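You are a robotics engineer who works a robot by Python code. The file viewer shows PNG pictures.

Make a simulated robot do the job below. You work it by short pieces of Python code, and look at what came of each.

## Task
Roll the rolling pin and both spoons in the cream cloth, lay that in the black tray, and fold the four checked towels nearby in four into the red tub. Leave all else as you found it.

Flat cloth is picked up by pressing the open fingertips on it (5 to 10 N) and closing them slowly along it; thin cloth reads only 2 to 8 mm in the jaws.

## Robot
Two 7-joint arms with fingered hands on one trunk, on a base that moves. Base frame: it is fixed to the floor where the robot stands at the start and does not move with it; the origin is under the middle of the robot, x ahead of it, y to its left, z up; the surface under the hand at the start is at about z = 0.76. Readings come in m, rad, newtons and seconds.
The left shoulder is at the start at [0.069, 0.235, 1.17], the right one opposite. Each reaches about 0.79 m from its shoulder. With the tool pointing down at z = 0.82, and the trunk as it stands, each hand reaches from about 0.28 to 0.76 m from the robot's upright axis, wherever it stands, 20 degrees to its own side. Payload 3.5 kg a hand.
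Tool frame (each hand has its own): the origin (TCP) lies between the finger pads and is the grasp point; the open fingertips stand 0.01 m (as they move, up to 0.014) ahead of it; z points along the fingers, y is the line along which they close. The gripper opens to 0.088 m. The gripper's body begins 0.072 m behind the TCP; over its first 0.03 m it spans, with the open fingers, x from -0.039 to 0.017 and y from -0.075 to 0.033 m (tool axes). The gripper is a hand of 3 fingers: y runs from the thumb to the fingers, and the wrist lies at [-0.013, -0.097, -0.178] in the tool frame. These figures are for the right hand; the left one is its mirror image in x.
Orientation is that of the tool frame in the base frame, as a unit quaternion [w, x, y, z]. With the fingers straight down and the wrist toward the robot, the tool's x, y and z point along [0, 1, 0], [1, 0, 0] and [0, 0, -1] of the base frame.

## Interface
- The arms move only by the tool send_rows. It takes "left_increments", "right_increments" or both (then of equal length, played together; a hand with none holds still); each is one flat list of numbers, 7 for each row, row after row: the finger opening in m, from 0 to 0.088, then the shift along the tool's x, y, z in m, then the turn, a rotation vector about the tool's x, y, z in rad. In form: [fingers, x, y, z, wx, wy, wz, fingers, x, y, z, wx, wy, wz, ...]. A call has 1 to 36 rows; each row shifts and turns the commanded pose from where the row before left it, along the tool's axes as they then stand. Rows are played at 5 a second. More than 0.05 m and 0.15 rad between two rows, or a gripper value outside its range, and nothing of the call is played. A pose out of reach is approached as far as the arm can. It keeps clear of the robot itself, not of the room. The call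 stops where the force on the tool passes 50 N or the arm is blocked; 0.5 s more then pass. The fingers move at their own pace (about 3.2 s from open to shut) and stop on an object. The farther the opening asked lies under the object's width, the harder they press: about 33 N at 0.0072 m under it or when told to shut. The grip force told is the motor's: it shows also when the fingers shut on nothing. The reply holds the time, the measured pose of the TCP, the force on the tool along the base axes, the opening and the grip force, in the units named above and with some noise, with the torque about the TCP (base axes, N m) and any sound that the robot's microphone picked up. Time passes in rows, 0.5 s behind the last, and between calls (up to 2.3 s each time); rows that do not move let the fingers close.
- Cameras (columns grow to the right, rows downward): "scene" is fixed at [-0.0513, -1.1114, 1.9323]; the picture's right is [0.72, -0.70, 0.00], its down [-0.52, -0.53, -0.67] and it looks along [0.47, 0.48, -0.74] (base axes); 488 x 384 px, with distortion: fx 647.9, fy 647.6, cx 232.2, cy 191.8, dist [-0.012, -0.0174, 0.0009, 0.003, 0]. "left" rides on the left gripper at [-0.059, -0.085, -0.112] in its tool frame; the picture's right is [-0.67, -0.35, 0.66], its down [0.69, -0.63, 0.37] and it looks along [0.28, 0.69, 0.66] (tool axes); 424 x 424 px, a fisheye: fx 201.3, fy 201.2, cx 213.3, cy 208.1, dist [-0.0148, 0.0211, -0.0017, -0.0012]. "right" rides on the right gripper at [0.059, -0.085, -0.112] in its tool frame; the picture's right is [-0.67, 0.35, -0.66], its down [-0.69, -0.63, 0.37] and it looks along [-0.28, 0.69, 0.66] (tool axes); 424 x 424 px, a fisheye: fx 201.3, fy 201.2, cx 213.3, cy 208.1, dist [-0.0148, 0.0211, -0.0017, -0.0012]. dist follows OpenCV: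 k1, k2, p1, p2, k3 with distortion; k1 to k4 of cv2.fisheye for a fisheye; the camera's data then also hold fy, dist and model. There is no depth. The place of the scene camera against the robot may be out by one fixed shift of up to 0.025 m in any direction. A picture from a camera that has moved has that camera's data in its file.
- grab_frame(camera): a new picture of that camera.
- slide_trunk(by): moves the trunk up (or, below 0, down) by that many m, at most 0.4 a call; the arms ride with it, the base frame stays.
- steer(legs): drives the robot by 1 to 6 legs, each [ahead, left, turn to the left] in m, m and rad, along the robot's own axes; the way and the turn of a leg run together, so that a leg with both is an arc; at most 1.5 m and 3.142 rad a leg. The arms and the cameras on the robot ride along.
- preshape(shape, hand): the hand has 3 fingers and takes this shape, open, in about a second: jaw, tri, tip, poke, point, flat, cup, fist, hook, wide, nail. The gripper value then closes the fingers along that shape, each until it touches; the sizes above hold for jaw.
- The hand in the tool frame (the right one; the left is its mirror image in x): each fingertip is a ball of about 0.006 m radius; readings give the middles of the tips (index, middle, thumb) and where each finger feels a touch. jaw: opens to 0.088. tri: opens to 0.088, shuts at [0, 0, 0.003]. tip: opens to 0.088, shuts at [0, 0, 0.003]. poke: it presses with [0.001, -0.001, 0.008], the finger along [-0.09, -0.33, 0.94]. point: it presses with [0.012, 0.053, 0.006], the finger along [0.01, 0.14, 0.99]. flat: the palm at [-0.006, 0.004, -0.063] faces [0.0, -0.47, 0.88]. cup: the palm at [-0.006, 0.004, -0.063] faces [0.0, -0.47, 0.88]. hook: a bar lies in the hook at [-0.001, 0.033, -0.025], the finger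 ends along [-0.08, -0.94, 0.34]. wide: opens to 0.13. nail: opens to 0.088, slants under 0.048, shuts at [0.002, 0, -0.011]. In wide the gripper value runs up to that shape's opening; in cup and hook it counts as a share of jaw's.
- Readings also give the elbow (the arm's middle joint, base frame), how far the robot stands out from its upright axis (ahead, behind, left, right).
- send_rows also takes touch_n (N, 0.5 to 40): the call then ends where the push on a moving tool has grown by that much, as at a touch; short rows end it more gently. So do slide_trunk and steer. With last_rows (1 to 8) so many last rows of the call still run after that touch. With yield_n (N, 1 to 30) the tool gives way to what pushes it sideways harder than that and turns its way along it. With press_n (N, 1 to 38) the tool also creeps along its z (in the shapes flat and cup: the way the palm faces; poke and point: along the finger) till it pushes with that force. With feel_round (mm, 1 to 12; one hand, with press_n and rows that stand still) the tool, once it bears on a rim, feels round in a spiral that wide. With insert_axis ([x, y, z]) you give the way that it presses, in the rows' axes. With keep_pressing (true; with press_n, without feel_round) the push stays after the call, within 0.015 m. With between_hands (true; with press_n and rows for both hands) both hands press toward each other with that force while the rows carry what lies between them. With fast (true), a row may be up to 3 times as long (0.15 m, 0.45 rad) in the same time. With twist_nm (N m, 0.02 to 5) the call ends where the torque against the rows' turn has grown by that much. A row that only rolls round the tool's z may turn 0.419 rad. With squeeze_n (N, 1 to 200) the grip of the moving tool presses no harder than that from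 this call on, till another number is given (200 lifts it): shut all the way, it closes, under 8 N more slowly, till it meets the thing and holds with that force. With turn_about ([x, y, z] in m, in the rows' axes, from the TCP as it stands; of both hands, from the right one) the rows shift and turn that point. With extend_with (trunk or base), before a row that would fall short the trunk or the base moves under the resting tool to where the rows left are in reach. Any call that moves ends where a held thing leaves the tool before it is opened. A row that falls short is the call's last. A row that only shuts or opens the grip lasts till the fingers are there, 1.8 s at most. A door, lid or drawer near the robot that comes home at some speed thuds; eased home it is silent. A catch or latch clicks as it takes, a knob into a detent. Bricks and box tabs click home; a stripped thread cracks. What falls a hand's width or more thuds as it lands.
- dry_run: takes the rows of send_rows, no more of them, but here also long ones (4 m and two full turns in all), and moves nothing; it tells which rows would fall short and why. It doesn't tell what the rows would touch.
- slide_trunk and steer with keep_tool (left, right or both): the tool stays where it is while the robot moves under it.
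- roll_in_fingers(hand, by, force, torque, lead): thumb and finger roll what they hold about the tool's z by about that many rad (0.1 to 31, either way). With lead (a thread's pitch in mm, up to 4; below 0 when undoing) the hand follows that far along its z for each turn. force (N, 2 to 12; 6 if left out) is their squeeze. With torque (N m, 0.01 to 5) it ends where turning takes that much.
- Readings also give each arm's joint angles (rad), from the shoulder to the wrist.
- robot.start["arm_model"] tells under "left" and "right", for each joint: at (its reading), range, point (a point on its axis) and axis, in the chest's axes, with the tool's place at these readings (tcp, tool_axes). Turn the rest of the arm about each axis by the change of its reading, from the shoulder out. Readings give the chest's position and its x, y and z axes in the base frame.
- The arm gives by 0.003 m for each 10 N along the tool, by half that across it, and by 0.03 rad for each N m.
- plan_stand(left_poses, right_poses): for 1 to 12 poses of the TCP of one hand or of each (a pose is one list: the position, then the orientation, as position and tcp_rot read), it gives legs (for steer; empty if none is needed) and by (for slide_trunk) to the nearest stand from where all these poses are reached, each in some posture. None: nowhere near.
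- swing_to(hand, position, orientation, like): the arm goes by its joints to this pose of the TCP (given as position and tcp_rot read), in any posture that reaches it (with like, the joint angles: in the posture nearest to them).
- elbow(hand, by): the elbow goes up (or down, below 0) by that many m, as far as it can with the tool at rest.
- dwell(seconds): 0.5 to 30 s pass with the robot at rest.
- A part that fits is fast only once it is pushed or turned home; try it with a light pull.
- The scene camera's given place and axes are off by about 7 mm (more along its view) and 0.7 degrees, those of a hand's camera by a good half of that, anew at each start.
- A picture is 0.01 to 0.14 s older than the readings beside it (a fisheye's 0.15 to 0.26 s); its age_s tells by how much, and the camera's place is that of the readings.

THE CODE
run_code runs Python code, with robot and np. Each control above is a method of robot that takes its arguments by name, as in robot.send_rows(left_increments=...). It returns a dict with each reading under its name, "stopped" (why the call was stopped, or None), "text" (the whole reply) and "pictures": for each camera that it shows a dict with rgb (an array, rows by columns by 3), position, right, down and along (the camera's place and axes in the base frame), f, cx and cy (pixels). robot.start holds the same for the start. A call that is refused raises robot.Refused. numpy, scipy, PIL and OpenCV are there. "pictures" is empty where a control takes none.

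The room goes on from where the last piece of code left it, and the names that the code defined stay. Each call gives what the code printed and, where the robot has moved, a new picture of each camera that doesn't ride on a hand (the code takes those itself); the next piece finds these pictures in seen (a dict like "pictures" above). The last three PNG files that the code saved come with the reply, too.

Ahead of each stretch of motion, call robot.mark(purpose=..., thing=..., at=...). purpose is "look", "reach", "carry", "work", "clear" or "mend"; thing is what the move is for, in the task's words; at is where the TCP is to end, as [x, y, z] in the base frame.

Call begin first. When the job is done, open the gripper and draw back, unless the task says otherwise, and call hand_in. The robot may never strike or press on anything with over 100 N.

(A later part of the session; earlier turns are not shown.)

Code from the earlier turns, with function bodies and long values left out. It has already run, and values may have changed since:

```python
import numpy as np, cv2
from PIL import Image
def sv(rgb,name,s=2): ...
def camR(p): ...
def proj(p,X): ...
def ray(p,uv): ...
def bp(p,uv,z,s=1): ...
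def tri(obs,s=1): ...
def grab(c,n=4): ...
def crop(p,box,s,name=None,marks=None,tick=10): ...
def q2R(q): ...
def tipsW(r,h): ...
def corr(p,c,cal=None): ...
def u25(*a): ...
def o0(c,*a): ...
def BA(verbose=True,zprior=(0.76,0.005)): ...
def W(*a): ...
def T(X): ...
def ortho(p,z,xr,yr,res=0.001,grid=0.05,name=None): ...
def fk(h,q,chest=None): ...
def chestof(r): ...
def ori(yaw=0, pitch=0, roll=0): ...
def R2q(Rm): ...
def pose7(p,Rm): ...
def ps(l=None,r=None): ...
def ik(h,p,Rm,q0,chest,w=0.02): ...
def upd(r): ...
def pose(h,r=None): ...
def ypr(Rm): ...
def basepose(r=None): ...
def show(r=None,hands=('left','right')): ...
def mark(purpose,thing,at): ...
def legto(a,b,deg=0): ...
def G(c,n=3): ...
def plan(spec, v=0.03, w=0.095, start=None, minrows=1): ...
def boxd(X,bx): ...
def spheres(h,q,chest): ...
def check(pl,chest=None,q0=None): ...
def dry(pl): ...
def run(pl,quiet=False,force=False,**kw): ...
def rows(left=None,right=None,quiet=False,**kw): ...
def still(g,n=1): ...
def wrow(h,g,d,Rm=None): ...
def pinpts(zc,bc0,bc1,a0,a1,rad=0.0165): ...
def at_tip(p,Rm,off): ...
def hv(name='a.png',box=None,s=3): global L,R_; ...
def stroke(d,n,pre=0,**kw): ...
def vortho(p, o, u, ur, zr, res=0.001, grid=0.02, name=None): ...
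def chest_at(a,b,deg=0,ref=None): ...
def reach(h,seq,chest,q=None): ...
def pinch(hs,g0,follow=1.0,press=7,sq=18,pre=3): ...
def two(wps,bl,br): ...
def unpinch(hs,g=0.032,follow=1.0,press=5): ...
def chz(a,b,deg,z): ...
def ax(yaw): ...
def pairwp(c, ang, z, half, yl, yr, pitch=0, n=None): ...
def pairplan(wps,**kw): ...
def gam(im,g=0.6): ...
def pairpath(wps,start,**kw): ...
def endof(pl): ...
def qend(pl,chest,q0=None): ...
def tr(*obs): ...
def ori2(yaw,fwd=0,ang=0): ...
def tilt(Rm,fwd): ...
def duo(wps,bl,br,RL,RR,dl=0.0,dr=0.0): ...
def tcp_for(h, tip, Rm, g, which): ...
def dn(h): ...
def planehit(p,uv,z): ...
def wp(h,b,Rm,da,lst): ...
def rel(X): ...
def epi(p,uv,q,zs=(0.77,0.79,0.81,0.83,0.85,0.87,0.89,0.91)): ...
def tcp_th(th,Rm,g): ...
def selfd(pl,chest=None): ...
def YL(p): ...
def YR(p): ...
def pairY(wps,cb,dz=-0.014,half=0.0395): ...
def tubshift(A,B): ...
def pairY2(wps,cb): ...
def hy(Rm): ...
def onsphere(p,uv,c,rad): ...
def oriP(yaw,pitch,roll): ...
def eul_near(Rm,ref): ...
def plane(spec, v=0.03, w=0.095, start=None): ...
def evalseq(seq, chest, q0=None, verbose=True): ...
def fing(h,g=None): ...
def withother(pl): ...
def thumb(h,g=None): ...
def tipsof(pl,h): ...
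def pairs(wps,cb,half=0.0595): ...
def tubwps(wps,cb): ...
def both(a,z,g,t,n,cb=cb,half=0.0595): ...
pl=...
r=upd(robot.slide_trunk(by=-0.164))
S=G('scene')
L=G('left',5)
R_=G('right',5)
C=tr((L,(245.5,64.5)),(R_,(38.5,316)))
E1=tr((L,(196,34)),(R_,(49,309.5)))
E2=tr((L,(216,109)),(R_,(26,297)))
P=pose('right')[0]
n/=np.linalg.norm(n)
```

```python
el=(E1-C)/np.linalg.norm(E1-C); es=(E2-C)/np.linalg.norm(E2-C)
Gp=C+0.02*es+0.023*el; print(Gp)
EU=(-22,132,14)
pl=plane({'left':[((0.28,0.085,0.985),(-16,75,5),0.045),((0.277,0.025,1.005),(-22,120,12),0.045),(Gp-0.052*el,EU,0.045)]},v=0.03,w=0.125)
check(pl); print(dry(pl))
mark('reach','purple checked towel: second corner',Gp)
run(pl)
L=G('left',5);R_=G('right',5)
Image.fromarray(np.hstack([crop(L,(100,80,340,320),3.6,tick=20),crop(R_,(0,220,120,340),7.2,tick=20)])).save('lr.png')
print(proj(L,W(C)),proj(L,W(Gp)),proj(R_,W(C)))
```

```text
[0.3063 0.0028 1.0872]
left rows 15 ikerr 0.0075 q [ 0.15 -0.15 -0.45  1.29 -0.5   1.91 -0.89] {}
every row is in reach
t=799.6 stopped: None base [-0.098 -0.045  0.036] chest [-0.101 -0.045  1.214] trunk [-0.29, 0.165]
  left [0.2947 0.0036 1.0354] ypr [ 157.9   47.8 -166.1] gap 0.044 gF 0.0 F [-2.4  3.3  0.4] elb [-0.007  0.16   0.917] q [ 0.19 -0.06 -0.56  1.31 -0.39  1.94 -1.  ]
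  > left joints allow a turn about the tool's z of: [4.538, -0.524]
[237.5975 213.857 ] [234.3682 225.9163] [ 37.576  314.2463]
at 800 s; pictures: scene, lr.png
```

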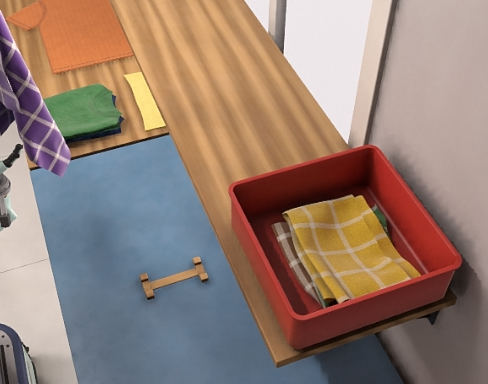

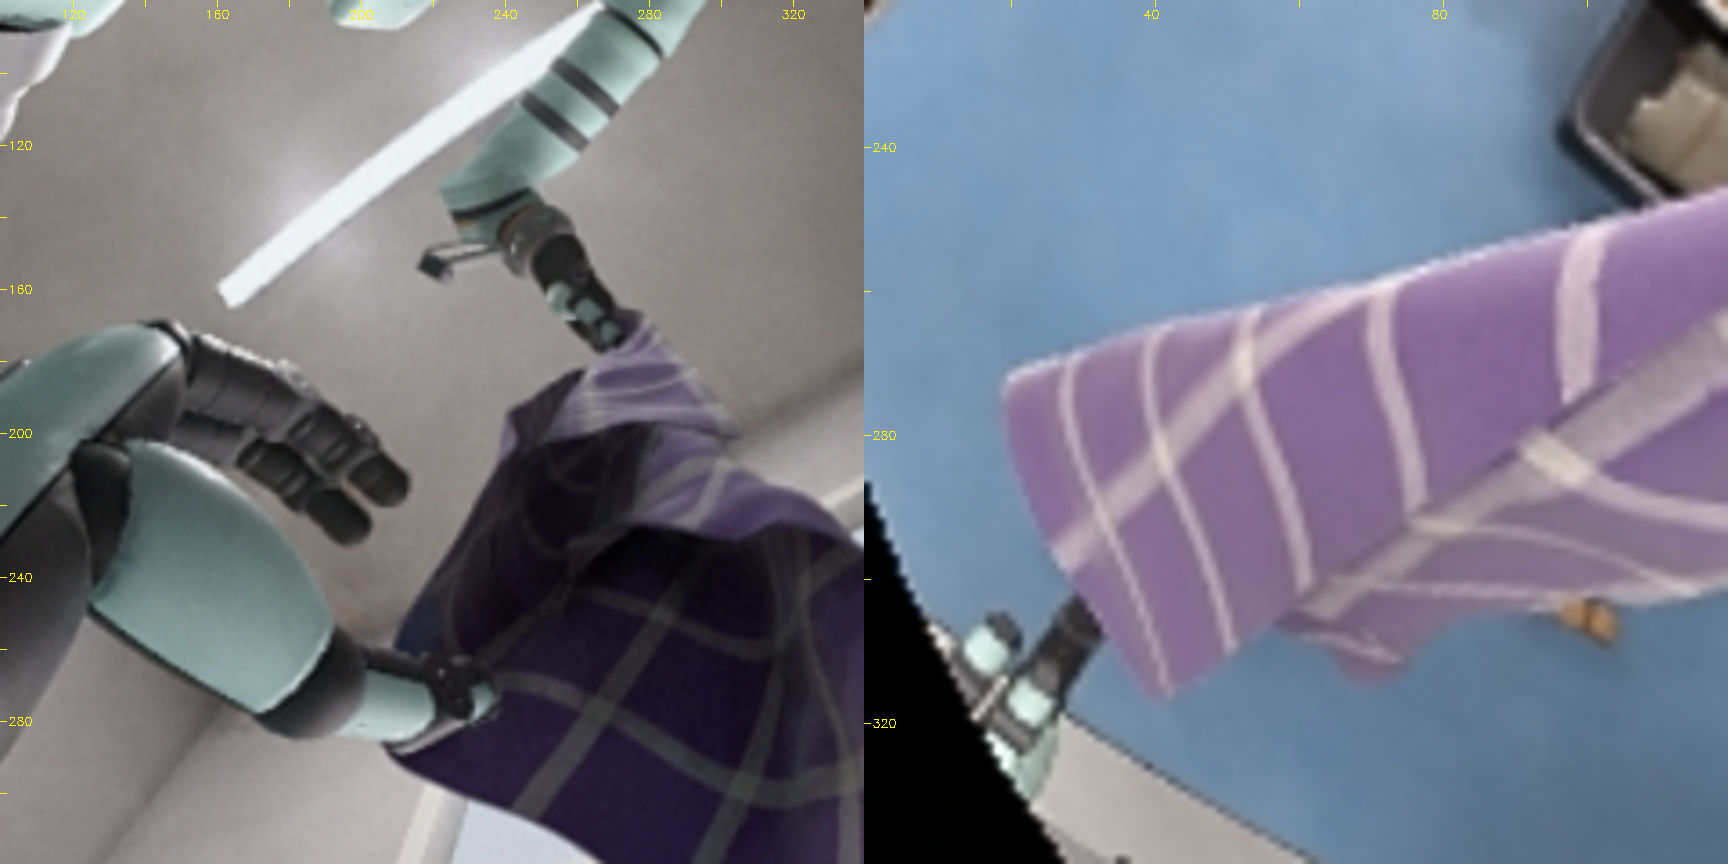

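```python
pl_=G('left'); pr_=G('right'); ps_=G('scene')
crop(pl_,(0,0,424,424),2,'a.png')
crop(pr_,(0,0,424,424),2,'b.png')
crop(ps_,(0,0,488,384),2,'c.png')
show()
```

```text
t=799.6 stopped: None base [-0.098 -0.045  0.036] chest [-0.101 -0.045  1.214] trunk [-0.29, 0.165]
  left [0.2947 0.0036 1.0354] ypr [ 157.9   47.8 -166.1] gap 0.044 gF 0.0 F [-2.4  3.3  0.4] elb [-0.007  0.16   0.917] q [ 0.19 -0.06 -0.56  1.31 -0.39  1.94 -1.  ]
  right [ 0.3365 -0.0268  1.4008] ypr [ -4.8  18.1 -12. ] gap 0.0043 gF 19.9 F [ 1.5  1.5 -1.1] elb [ 0.103 -0.263  1.507] q [ 2.67  0.63 -1.65  1.48  2.28 -1.97  1.97]
  > left joints allow a turn about the tool's z of: [4.538, -0.524]
at 800 s; pictures: a.png, b.png, c.png
```

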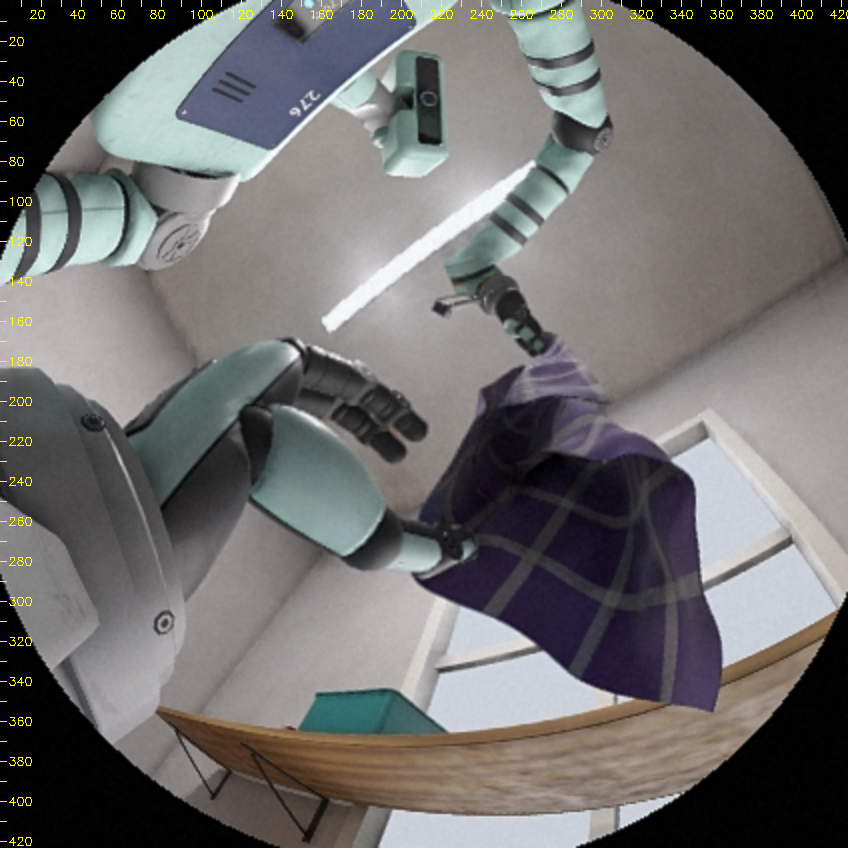

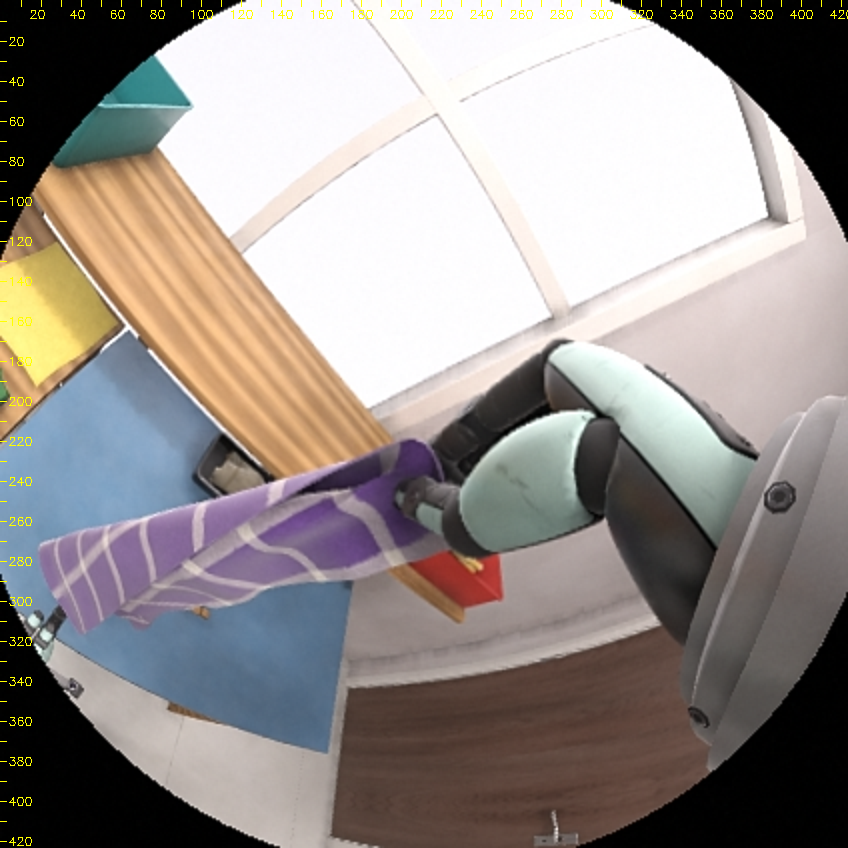

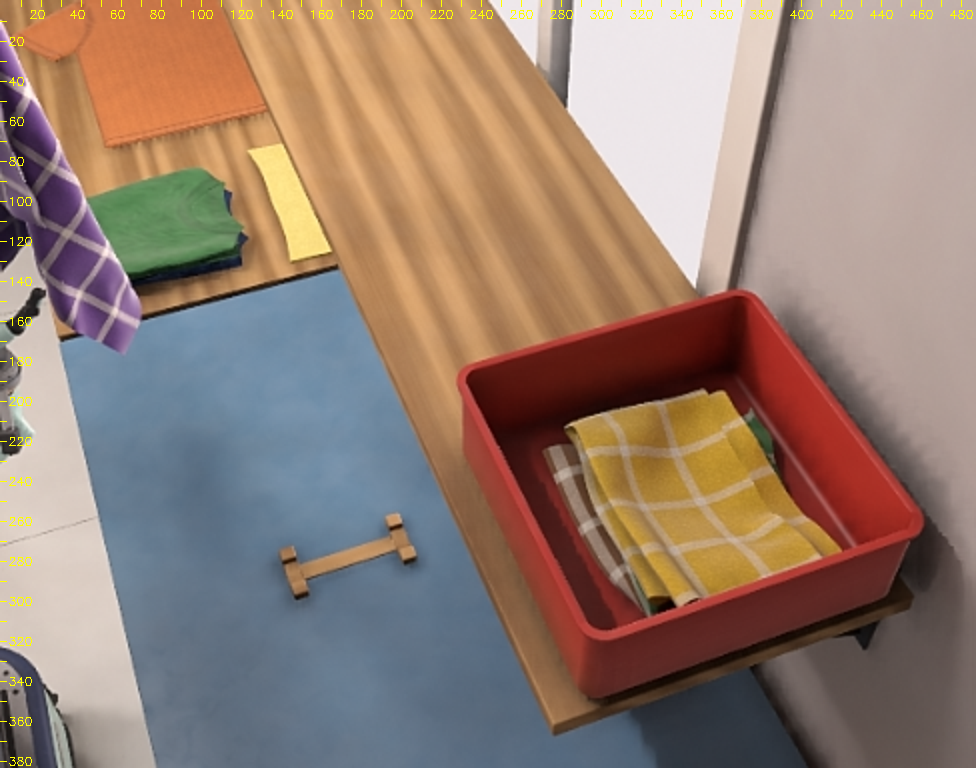

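```python
print(C,el,es,Gp,EU)
mk=[proj(pl_,W(C)),proj(pl_,W(Gp)),proj(pl_,W(C+0.05*np.array(el))),proj(pl_,W(C+0.05*np.array(es)))]
print(np.round(mk,1))
im=crop(pl_,(180,150,330,310),6,None,marks=mk)
im=np.clip((im/255.)**0.6*255,0,255).astype(np.uint8); Image.fromarray(im).save('a.png')
mk=[proj(pr_,W(C)),proj(pr_,W(Gp)),proj(pr_,W(C+0.05*np.array(el))),proj(pr_,W(C+0.05*np.array(es)))]
crop(pr_,(0,250,100,350),8,'b.png',marks=mk)
print(np.round(mk,1))
```

```text
[ 0.2925 -0.0143  1.0684] [ 0.2403 -0.0329  0.9701] [ 0.4131  0.8937 -0.1749] [0.3063 0.0028 1.0872] (-22, 132, 14)
[[237.8 214.1]
 [234.5 226.1]
 [252.2 205.8]
 [209.6 256.5]]
[[ 37.6 314.2]
 [ 35.1 301.6]
 [ 47.9 308.2]
 [ 21.5 290. ]]
at 800 s; pictures: a.png, b.png
```

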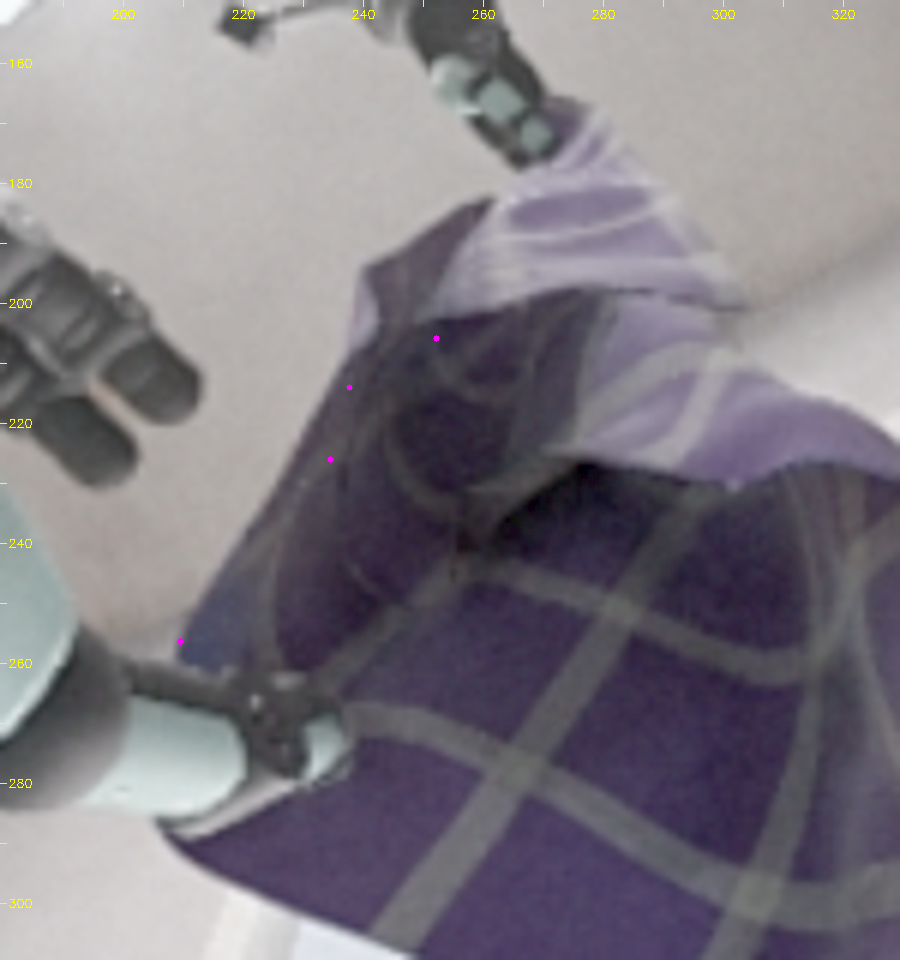

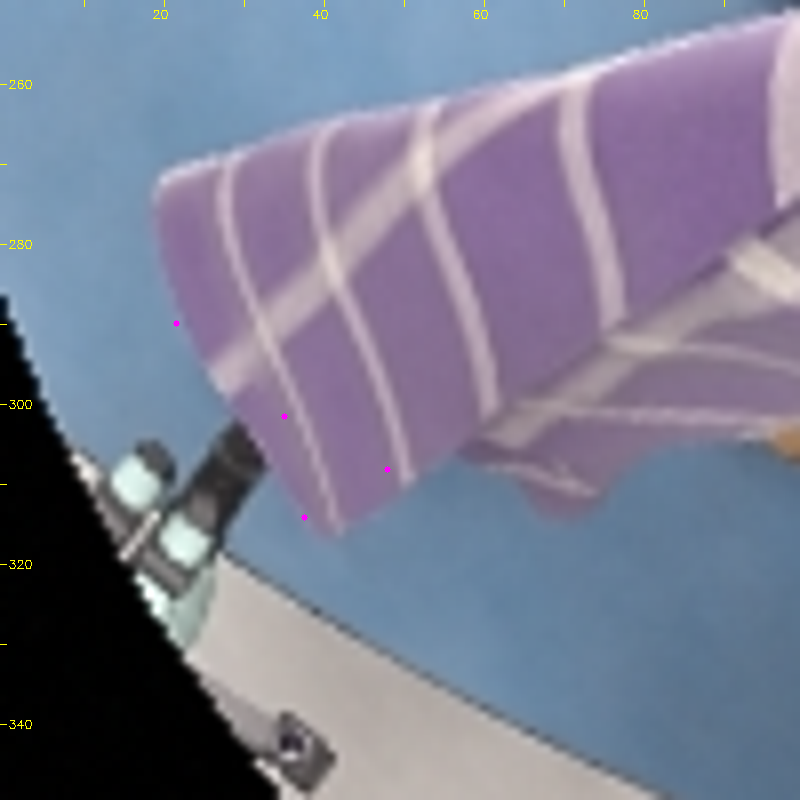

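```python
C2=tr((pl_,(240,194.5)),(pr_,(40.5,316.5)))
# short edge: stripe hits edge
for uv in [(232,222),(229,228),(226,232),(222,238),(218,245)]:
    S=tr((pl_,uv),(pr_,(27,299)))
print('long edge')
for uv in [(250,189),(255,185.5),(260,183)]:
    tr((pl_,uv),(pr_,(50.5,310)))
    tr((pl_,uv),(pr_,(61,302)))
p,Rm=pose('left'); print(p); print(Rm)
print('corner in tool', Rm.T@(C2-p))
```

```text
[ 0.286  -0.0123  1.1129] [array([-0.3,  0.3]), array([0.2, 0.2])]
[0.3023 0.0137 1.1017] [array([-5.3,  0. ]), array([3.3, 0.1])]
[0.3036 0.0136 1.089 ] [array([-4.1, -0.1]), array([2.4, 0. ])]
[0.3041 0.0139 1.0809] [array([-2.9, -0.1]), array([ 1.6, -0. ])]
[0.3049 0.0139 1.0695] [array([-1.3,  0. ]), array([0.6, 0. ])]
[0.3059 0.0137 1.0573] [array([0.3, 0.2]), array([-0.1,  0.1])]
long edge
[ 0.2953 -0.0115  1.1652] [array([-0.9,  0.7]), array([0.9, 0.7])]
[ 0.3027 -0.0042  1.2123] [array([ 1.1, -0.8]), array([-1.5, -1. ])]
[ 0.2952 -0.0159  1.1641] [array([-3.3,  2.7]), array([3.3, 2.5])]
[ 0.3026 -0.0093  1.2117] [array([-1.2,  1.2]), array([1.7, 1.4])]
[ 0.2957 -0.0212  1.1567] [array([-5.2,  4.9]), array([5. , 4.2])]
[ 0.3035 -0.0152  1.2052] [array([-3.1,  3.2]), array([4.1, 3.7])]
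[0.2947 0.0036 1.0354]
[[ 0.2002 -0.6221  0.7569]
 [ 0.9663  0.253  -0.0477]
 [-0.1619  0.7409  0.6518]]
corner in tool [-0.0296  0.0588  0.0447]
at 800 s; pictures: none, as the robot has not moved
```

```python
C3=tr((pl_,(238.3,207)),(pr_,(40.5,316.5)))
for z in (1.05,1.068,1.085,1.10):
    print(z, np.round(T(planehit(pr_,(40.5,316.5),z)),4), np.round(T(planehit(pl_,(238.3,207),z)),4), np.round(T(planehit(pl_,(240,194.5),z)),4))
print(T(pl_['position']),T(pr_['position']))
im=crop(pl_,(215,175,275,235),14,None)
im=np.clip((im/255.)**0.6*255,0,255).astype(np.uint8); Image.fromarray(im).save('a.png')
crop(ps_,(0,60,100,200),7,'c.png',marks=[proj(ps_,W(C)),proj(ps_,W(C2)),proj(ps_,W(fing('left'))),proj(ps_,W(thumb('left')))])
print(fing('left'),thumb('left'),proj(ps_,W(C)),proj(ps_,W(C2)))
```

```text
[ 0.2899 -0.0173  1.077 ] [array([ 2.1, -0.2]), array([-1.1, -0.1])]
1.05 [0.2786 0.0972 1.05  ] [0.2685 0.0927 1.05  ] [0.2646 0.0844 1.05  ]
1.068 [0.2751 0.1001 1.068 ] [0.2697 0.0998 1.068 ] [0.2653 0.0902 1.068 ]
1.085 [0.2717 0.1029 1.085 ] [0.2709 0.107  1.085 ] [0.2651 0.0956 1.085 ]
1.1 [0.2686 0.1048 1.1   ] [0.2716 0.1127 1.1   ] [0.2662 0.1004 1.1   ]
[ 0.2528 -0.0739  0.9071] [0.2386 0.0595 1.4671]
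[0.2796 0.0126 1.0583] [ 0.3149 -0.0038  1.0161] [  0.7972 132.7063] [ -9.0889 115.4827]
at 800 s; pictures: a.png, c.png
```

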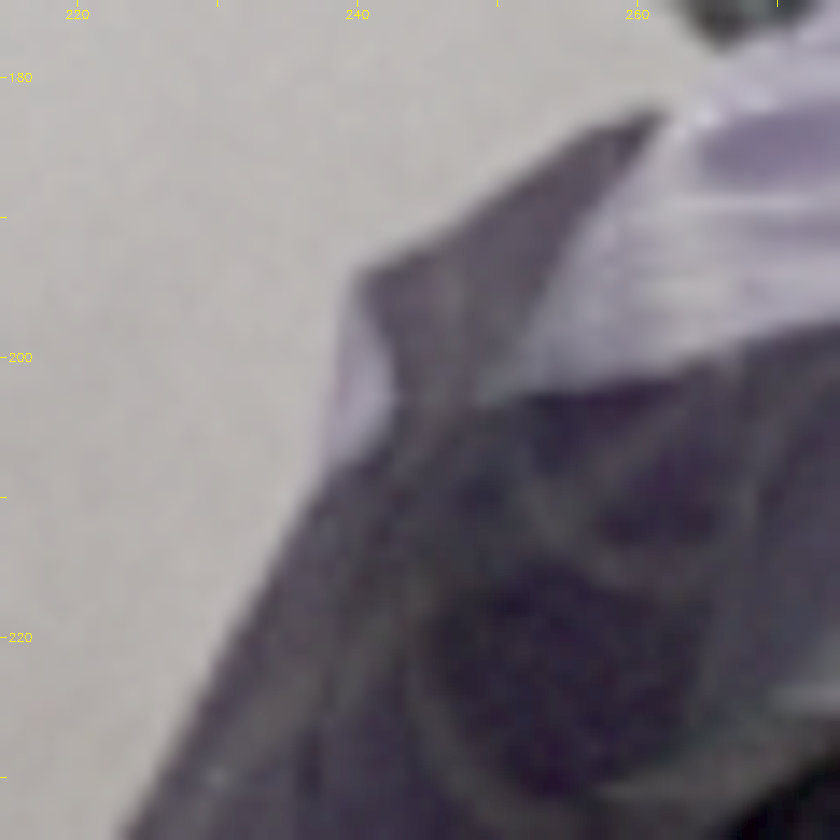

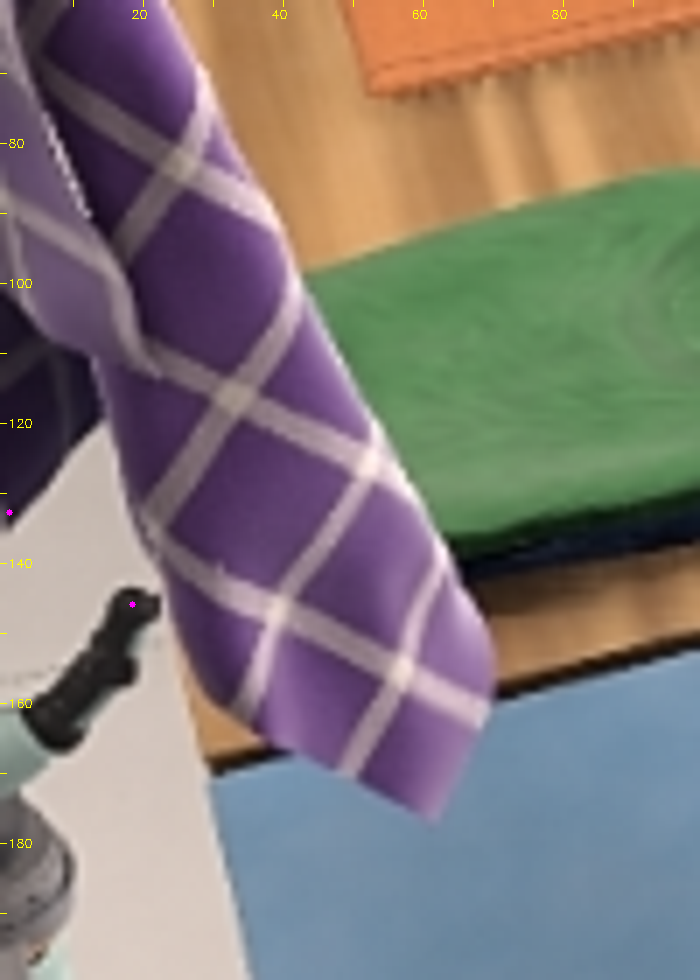

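```python
Gp=np.array([0.3035,0.001,1.088])
pl=plane({'left':[(Gp,EU,0.04,5)]},v=0.015)
mark('reach','purple checked towel',Gp)
r=run(pl)
pl_=G('left'); pr_=G('right'); ps_=G('scene')
im=crop(pl_,(130,130,330,330),4.5,None)
im=np.clip((im/255.)**0.6*255,0,255).astype(np.uint8); Image.fromarray(im).save('a.png')
crop(pr_,(0,250,100,350),8,'b.png')
```

```text
t=801.3 stopped: None base [-0.098 -0.045  0.036] chest [-0.102 -0.045  1.214] trunk [-0.29, 0.165]
  left [0.3035 0.0019 1.0881] ypr [ 158.1   48.  -165.9] gap 0.0394 gF 0.2 F [ 0.5  2.4 -1. ] elb [0.021 0.193 0.921] q [ 0.28  0.07 -0.71  1.5  -0.11  1.76 -1.12]
  > left joints allow a turn about the tool's z of: [4.363, -4.538]
at 801 s; pictures: scene, a.png, b.png
```

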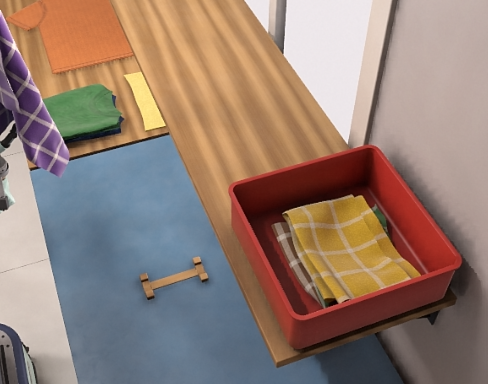

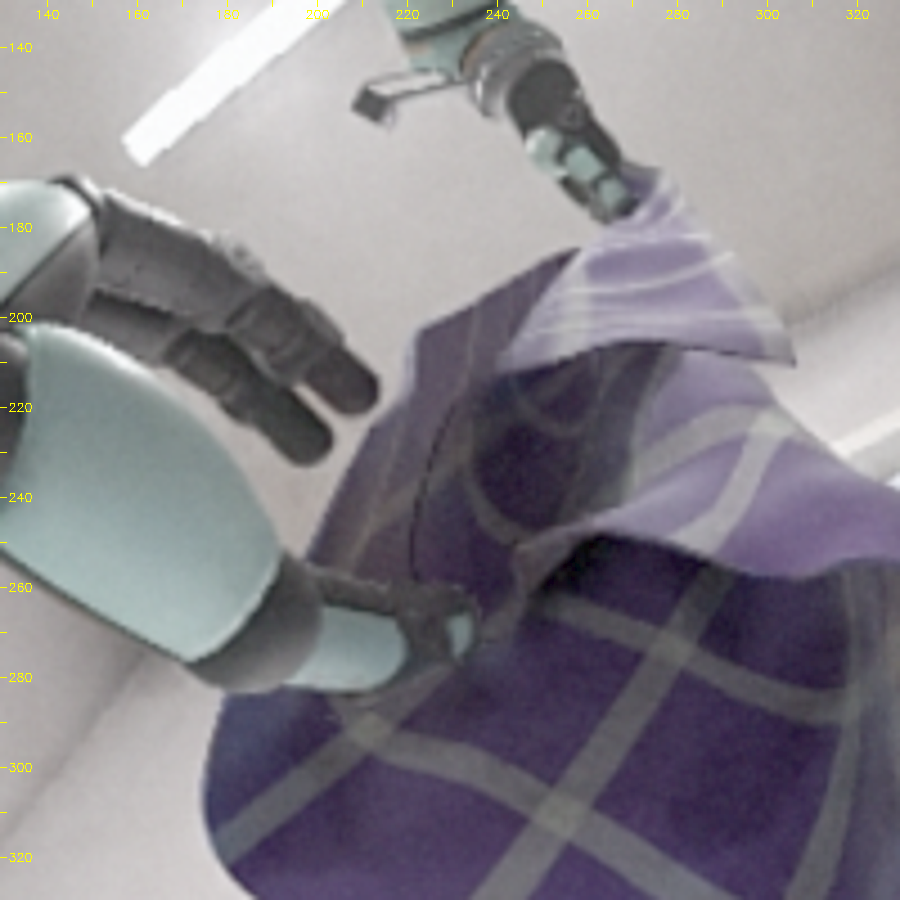

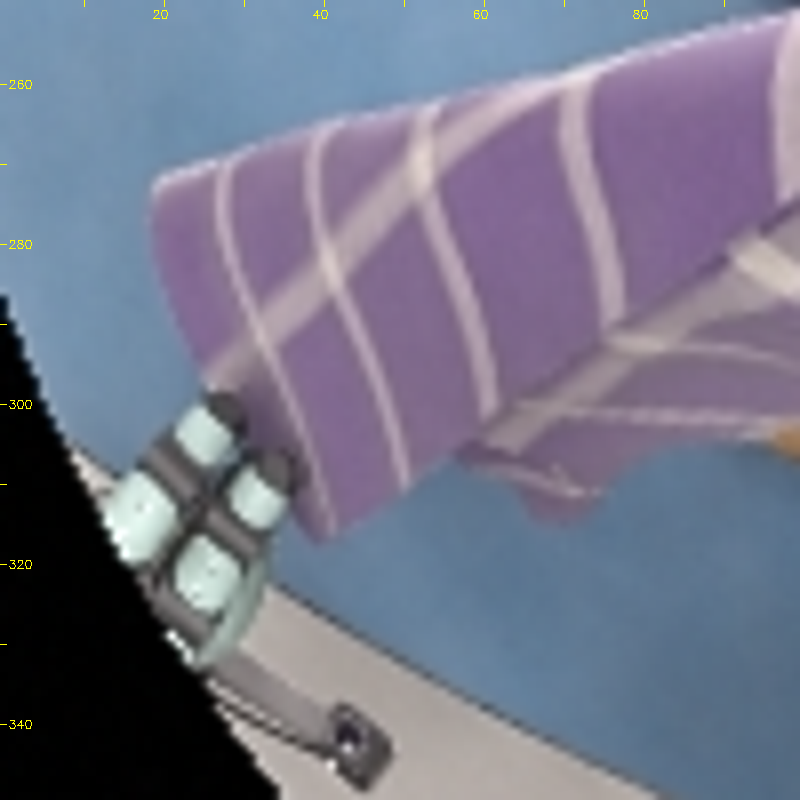

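```python
Cn=np.array([0.290,-0.016,1.07])
pts=[Cn,Gp,Cn+0.025*el,Cn+0.05*el,Cn+0.1*el,Cn+0.025*es,Cn+0.05*es,fing('left'),thumb('left')]
mk=[proj(pl_,W(x)) for x in pts]; print(np.round(mk,1))
im=crop(pl_,(160,180,270,300),8,None,marks=mk)
im=np.clip((im/255.)**0.6*255,0,255).astype(np.uint8); Image.fromarray(im).save('a.png')
mk=[proj(pr_,W(x)) for x in pts]; print(np.round(mk,1))
crop(pr_,(0,270,80,350),10,'b.png',marks=mk)
crop(ps_,(0,90,70,170),10,'c.png',marks=[proj(ps_,W(x)) for x in pts])
```

```text
[[213.1 228.5]
 [212.9 241.8]
 [227.6 220.2]
 [238.2 214. ]
 [252.8 205.6]
 [195.2 257.2]
 [180.1 281. ]
 [202.4 222.1]
 [227.6 270.3]]
[[ 37.9 316.3]
 [ 35.2 303.9]
 [ 42.8 313.6]
 [ 48.3 310.5]
 [ 61.5 303. ]
 [ 29.5 304.2]
 [ 21.7 291.9]
 [ 29.4 307. ]
 [ 40.4 297.7]]
at 801 s; pictures: a.png, b.png, c.png
```

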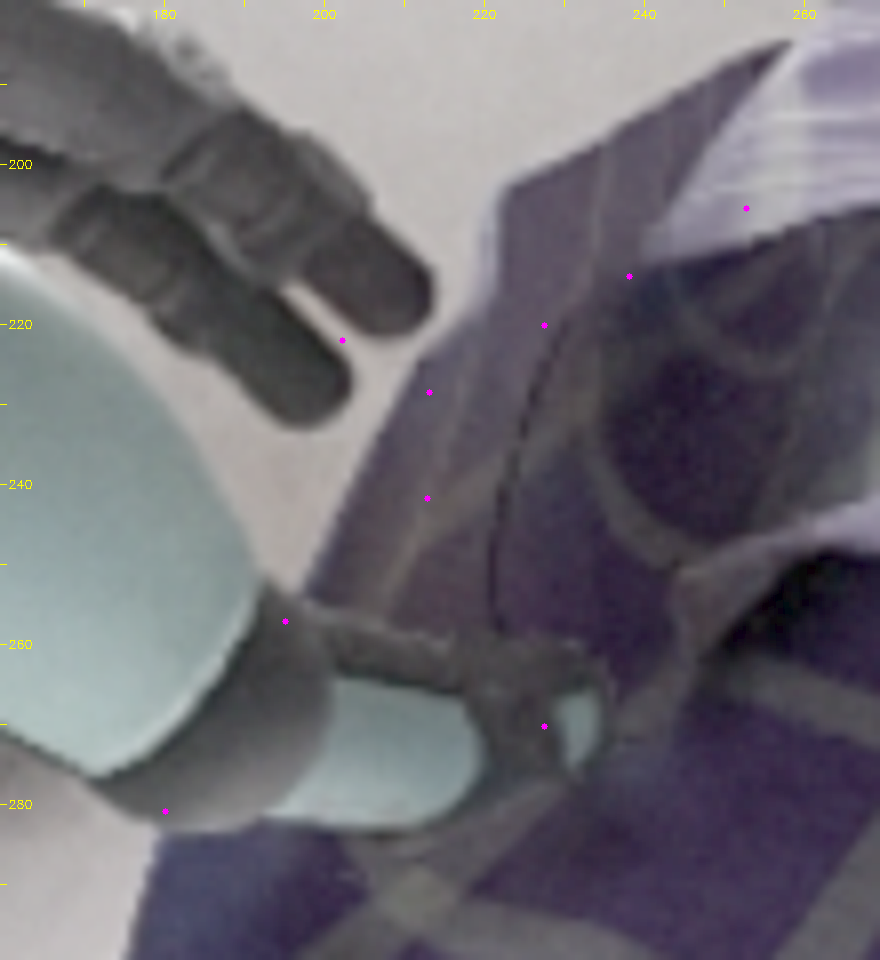

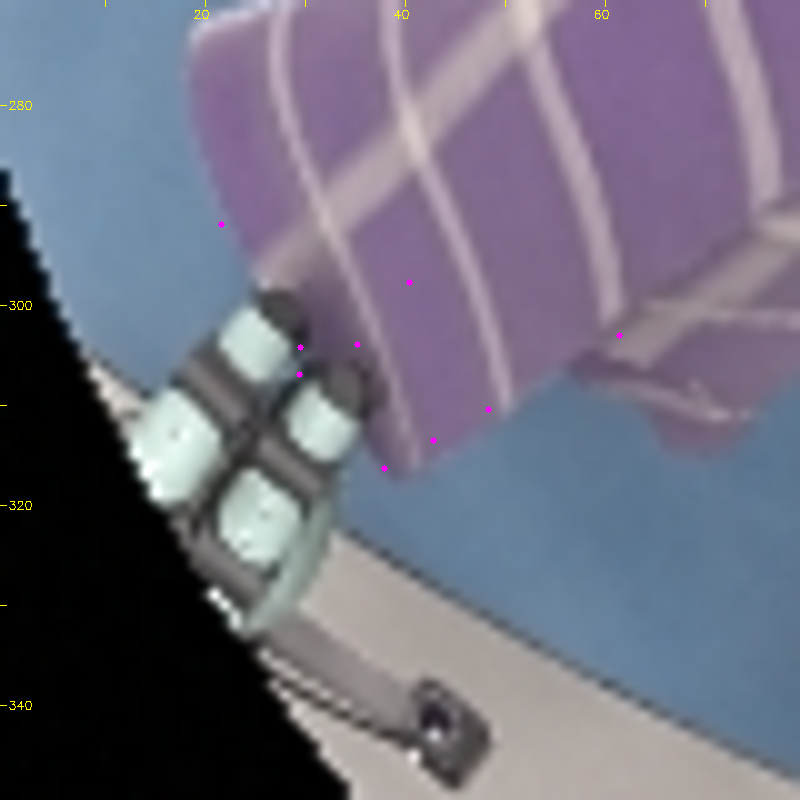

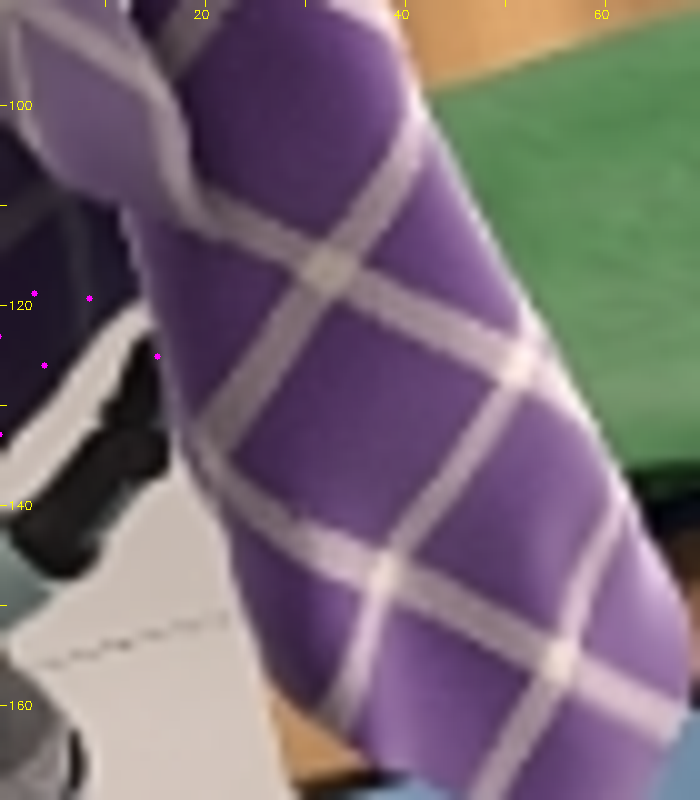

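```python
Gq=Gp+np.array([0.001,-0.001,0.009])
pl=plane({'left':[(Gq,EU,0.026,3),(Gq,EU,0.0,5),(Gq,EU,0.0,2)]},v=0.015)
mark('reach','purple checked towel',Gq)
r=run(pl,squeeze_n=20)
pl_=G('left'); pr_=G('right'); ps_=G('scene')
im=crop(pl_,(130,130,330,330),4.5,None)
im=np.clip((im/255.)**0.6*255,0,255).astype(np.uint8); Image.fromarray(im).save('a.png')
crop(pr_,(0,250,100,350),8,'b.png')
print(r['left_fingertips'])
```

```text
t=804.1 stopped: None base [-0.098 -0.045  0.036] chest [-0.102 -0.045  1.214] trunk [-0.29, 0.165]
  left [ 0.3043 -0.0002  1.0971] ypr [ 158.1   48.  -165.9] gap 0.0073 gF 19.6 F [-1.5  3.2 -1. ] elb [0.022 0.193 0.922] q [ 0.29  0.07 -0.7   1.52 -0.09  1.72 -1.12]
  > left_mean force: [-0.06, 3.53, -0.98]
  > right_mean force: [2.38, 0.19, -1.61]
  > left joints allow a turn about the tool's z of: [5.934, -4.538]
[[-0.0028, 0.009, 0.0021], [0.0091, 0.0048, 0.0004], [0.0002, -0.0004, -0.0007]]
at 804 s; pictures: scene, a.png, b.png
```

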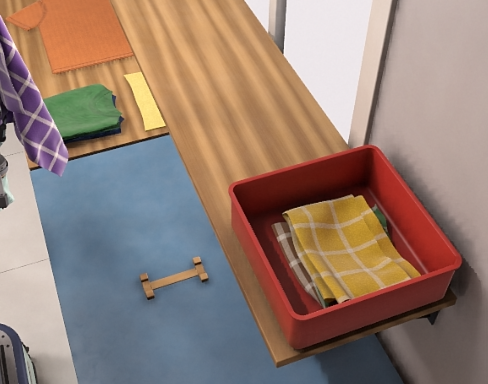

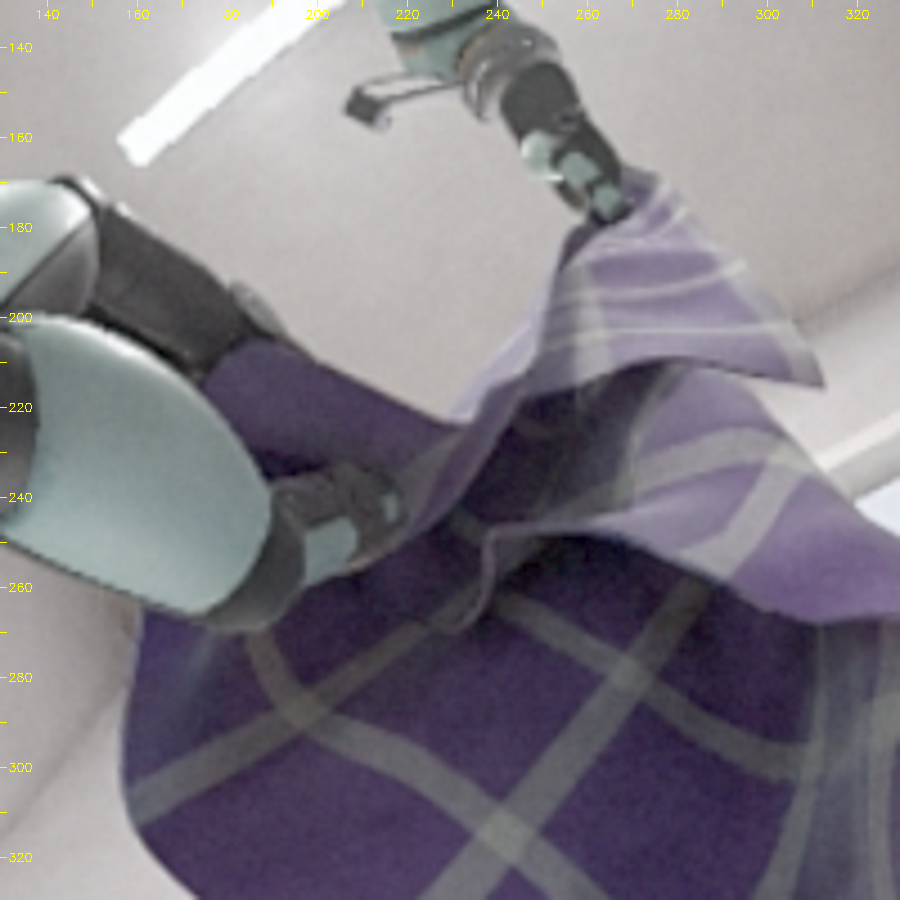

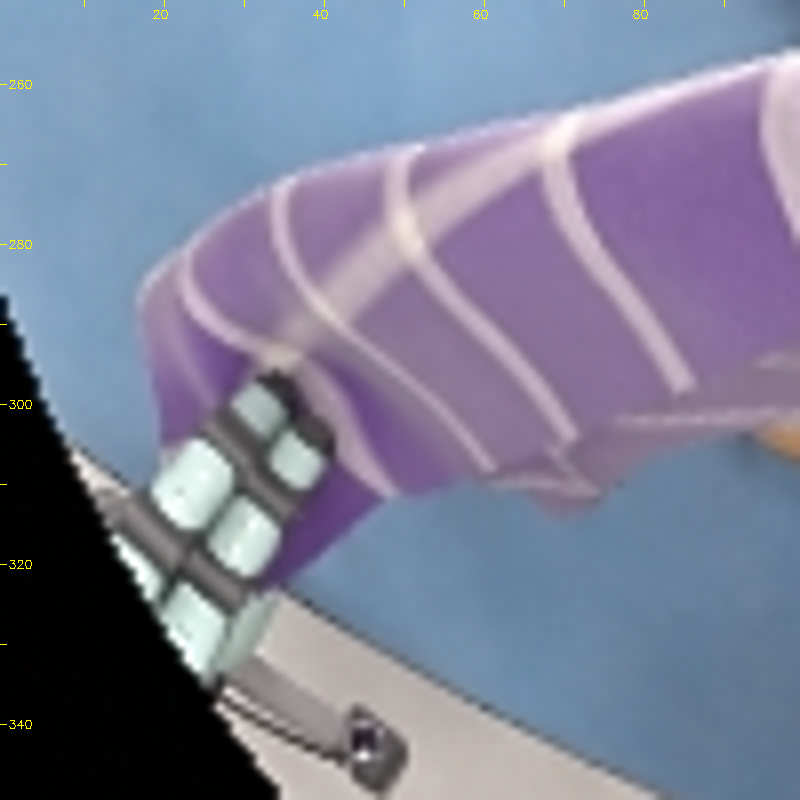

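```python
pl=plane({'left':[((0.300,0.055,1.09),(-30,92,2),0),((0.30,0.103,1.088),(-42,44,-15),0),((0.30,0.126,1.065),(-50,0,-28),0)],
          'right':[((0.325,-0.092,1.345),(0,13,-12),0),((0.31,-0.163,1.23),(8,6,-10),0),((0.30,-0.188,1.065),(15,0,-6),0)]},v=0.03,w=0.1)
d=np.linalg.norm(pl['left']['P']-pl['right']['P'],axis=1); print(len(d),np.round(d,3))
print(dry(pl))
try: print(check(pl))
except Exception as e: print(e)
try: print(selfd(pl))
except Exception as e: print(e)
```

```text
27 [0.307 0.305 0.303 0.301 0.298 0.297 0.296 0.296 0.295 0.295 0.295 0.296 0.296 0.298 0.299 0.3   0.301 0.302 0.302 0.301 0.301 0.302 0.304 0.307
 0.31  0.313 0.314]
every row is in reach
left rows 26 ikerr 0.0000 q [ 1.16  1.42 -1.08  2.01  2.41 -1.    0.19] {}
right rows 26 ikerr 0.0000 q [ 1.86  1.24 -1.69  2.44  1.41 -1.39  1.88] {}
None
[(0.246, 'finger', 'finger', 22), (0.246, 'finger', 'finger', 24), (0.247, 'finger', 'finger', 26)] (0.247, 'finger', 'finger', 26)
None
at 805 s; pictures: scene
```

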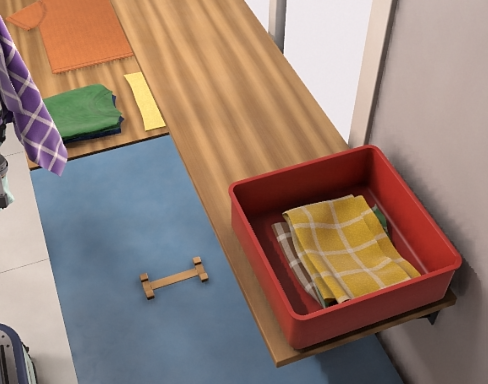

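```python
mark('work','purple checked towel',(0.30,0.126,1.065))
r=run(pl)
pl_=G('left'); pr_=G('right'); ps_=G('scene')
crop(pl_,(0,0,424,424),2,'a.png')
crop(pr_,(0,0,424,424),2,'b.png')
crop(ps_,(0,60,200,384),3,'c.png')
```

```text
t=811.3 stopped: None base [-0.098 -0.045  0.036] chest [-0.101 -0.045  1.214] trunk [-0.29, 0.165]
  left [0.3003 0.1268 1.0655] ypr [-50.3  -0.2 -27.8] gap 0.0 gF 19.9 F [0.7 0.9 1.4] elb [0.1   0.452 1.27 ] q [ 1.35  1.46 -1.32  2.02  2.49 -0.91  0.08]
  right [ 0.302  -0.1866  1.0641] ypr [15.   0.2 -5.9] gap 0.0043 gF 19.8 F [0.  1.2 0.1] elb [ 0.163 -0.474  1.341] q [ 1.87  1.23 -1.69  2.44  1.41 -1.4   1.9 ]
  > left joints allow a turn about the tool's z of: [0.873, -2.443]
  > right joints allow a turn about the tool's z of: [0.873, -2.269]
at 811 s; pictures: scene, a.png, b.png, c.png
```

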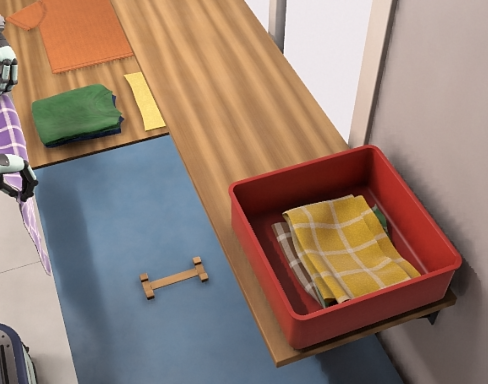

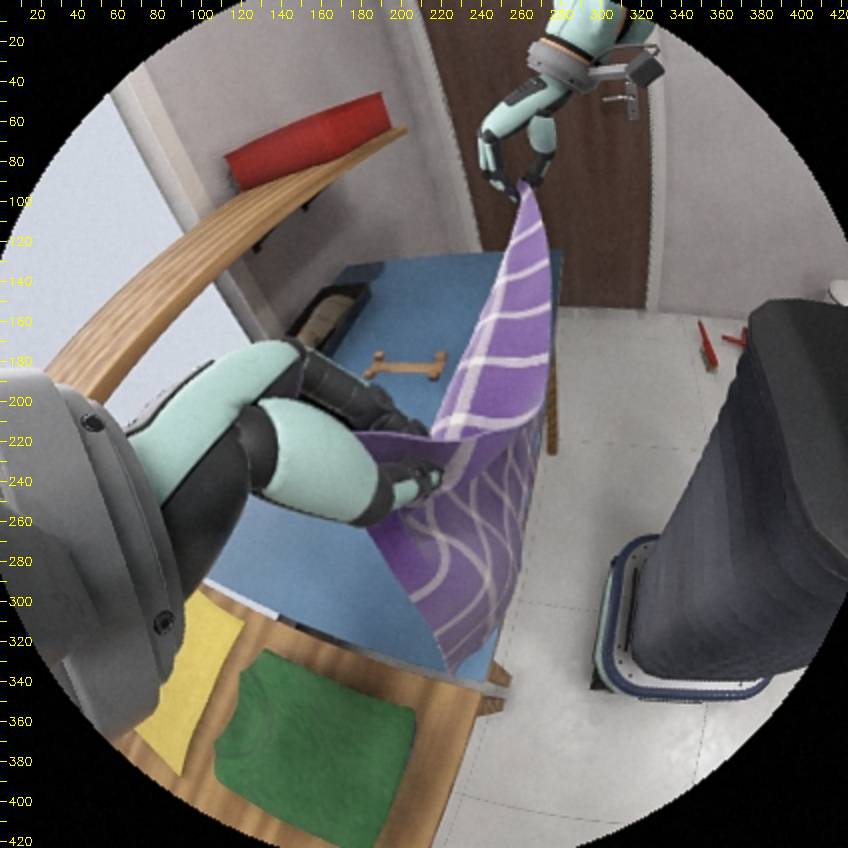

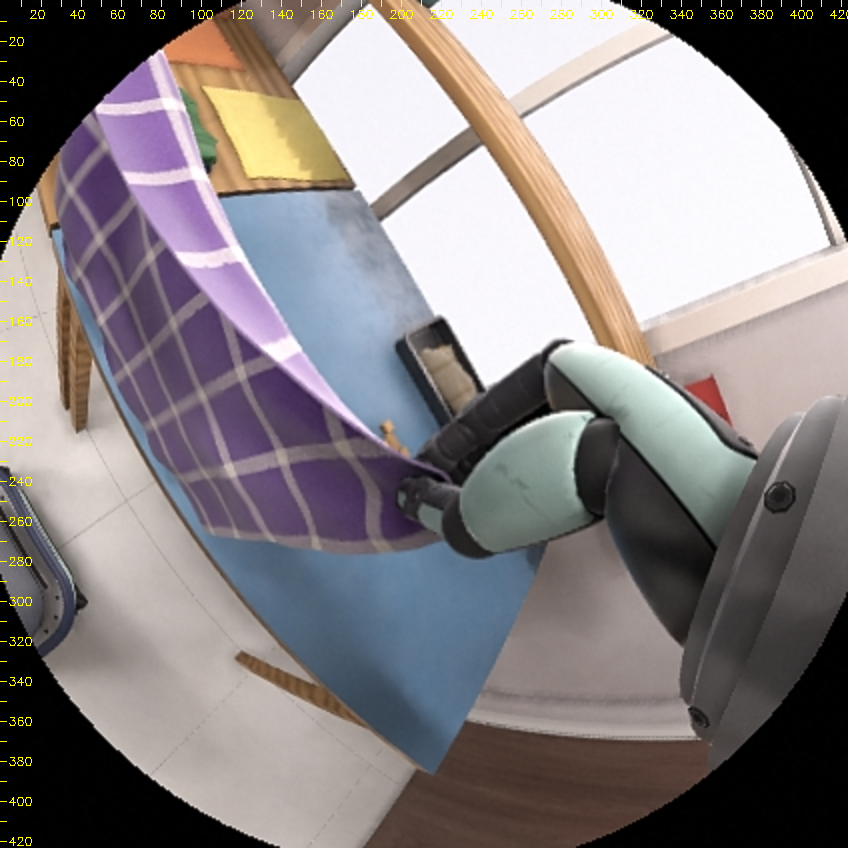

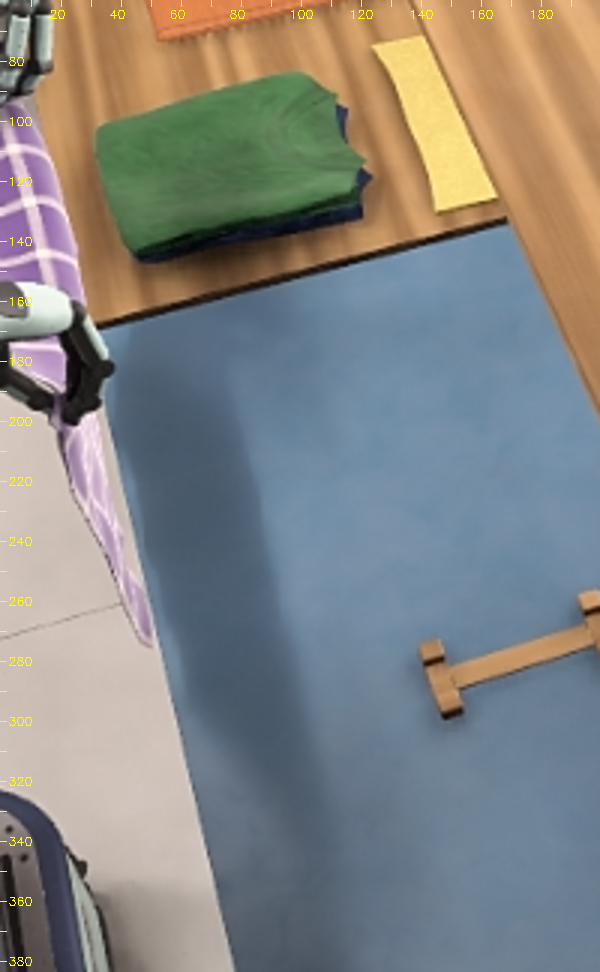

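```python
BR=tr((ps_,(49.5,275)),(pr_,(101.5,266)))
crop(pl_,(170,190,300,350),6,'a.png')
crop(pr_,(10,10,170,290),3.4,'b.png')
crop(pl_,(200,70,300,230),6,'c.png')
for z in (0.79,0.80,0.81,0.82): print(z,planehit(pl_,(223,337),z))
```

```text
[ 0.3029 -0.1818  0.8087] [array([-0.4,  0.4]), array([ 0.3, -0.5])]
0.79 [0.335 0.191 0.79 ]
0.8 [0.333 0.191 0.8  ]
0.81 [0.331 0.191 0.81 ]
0.82 [0.328 0.191 0.82 ]
at 811 s; pictures: a.png, b.png, c.png
```

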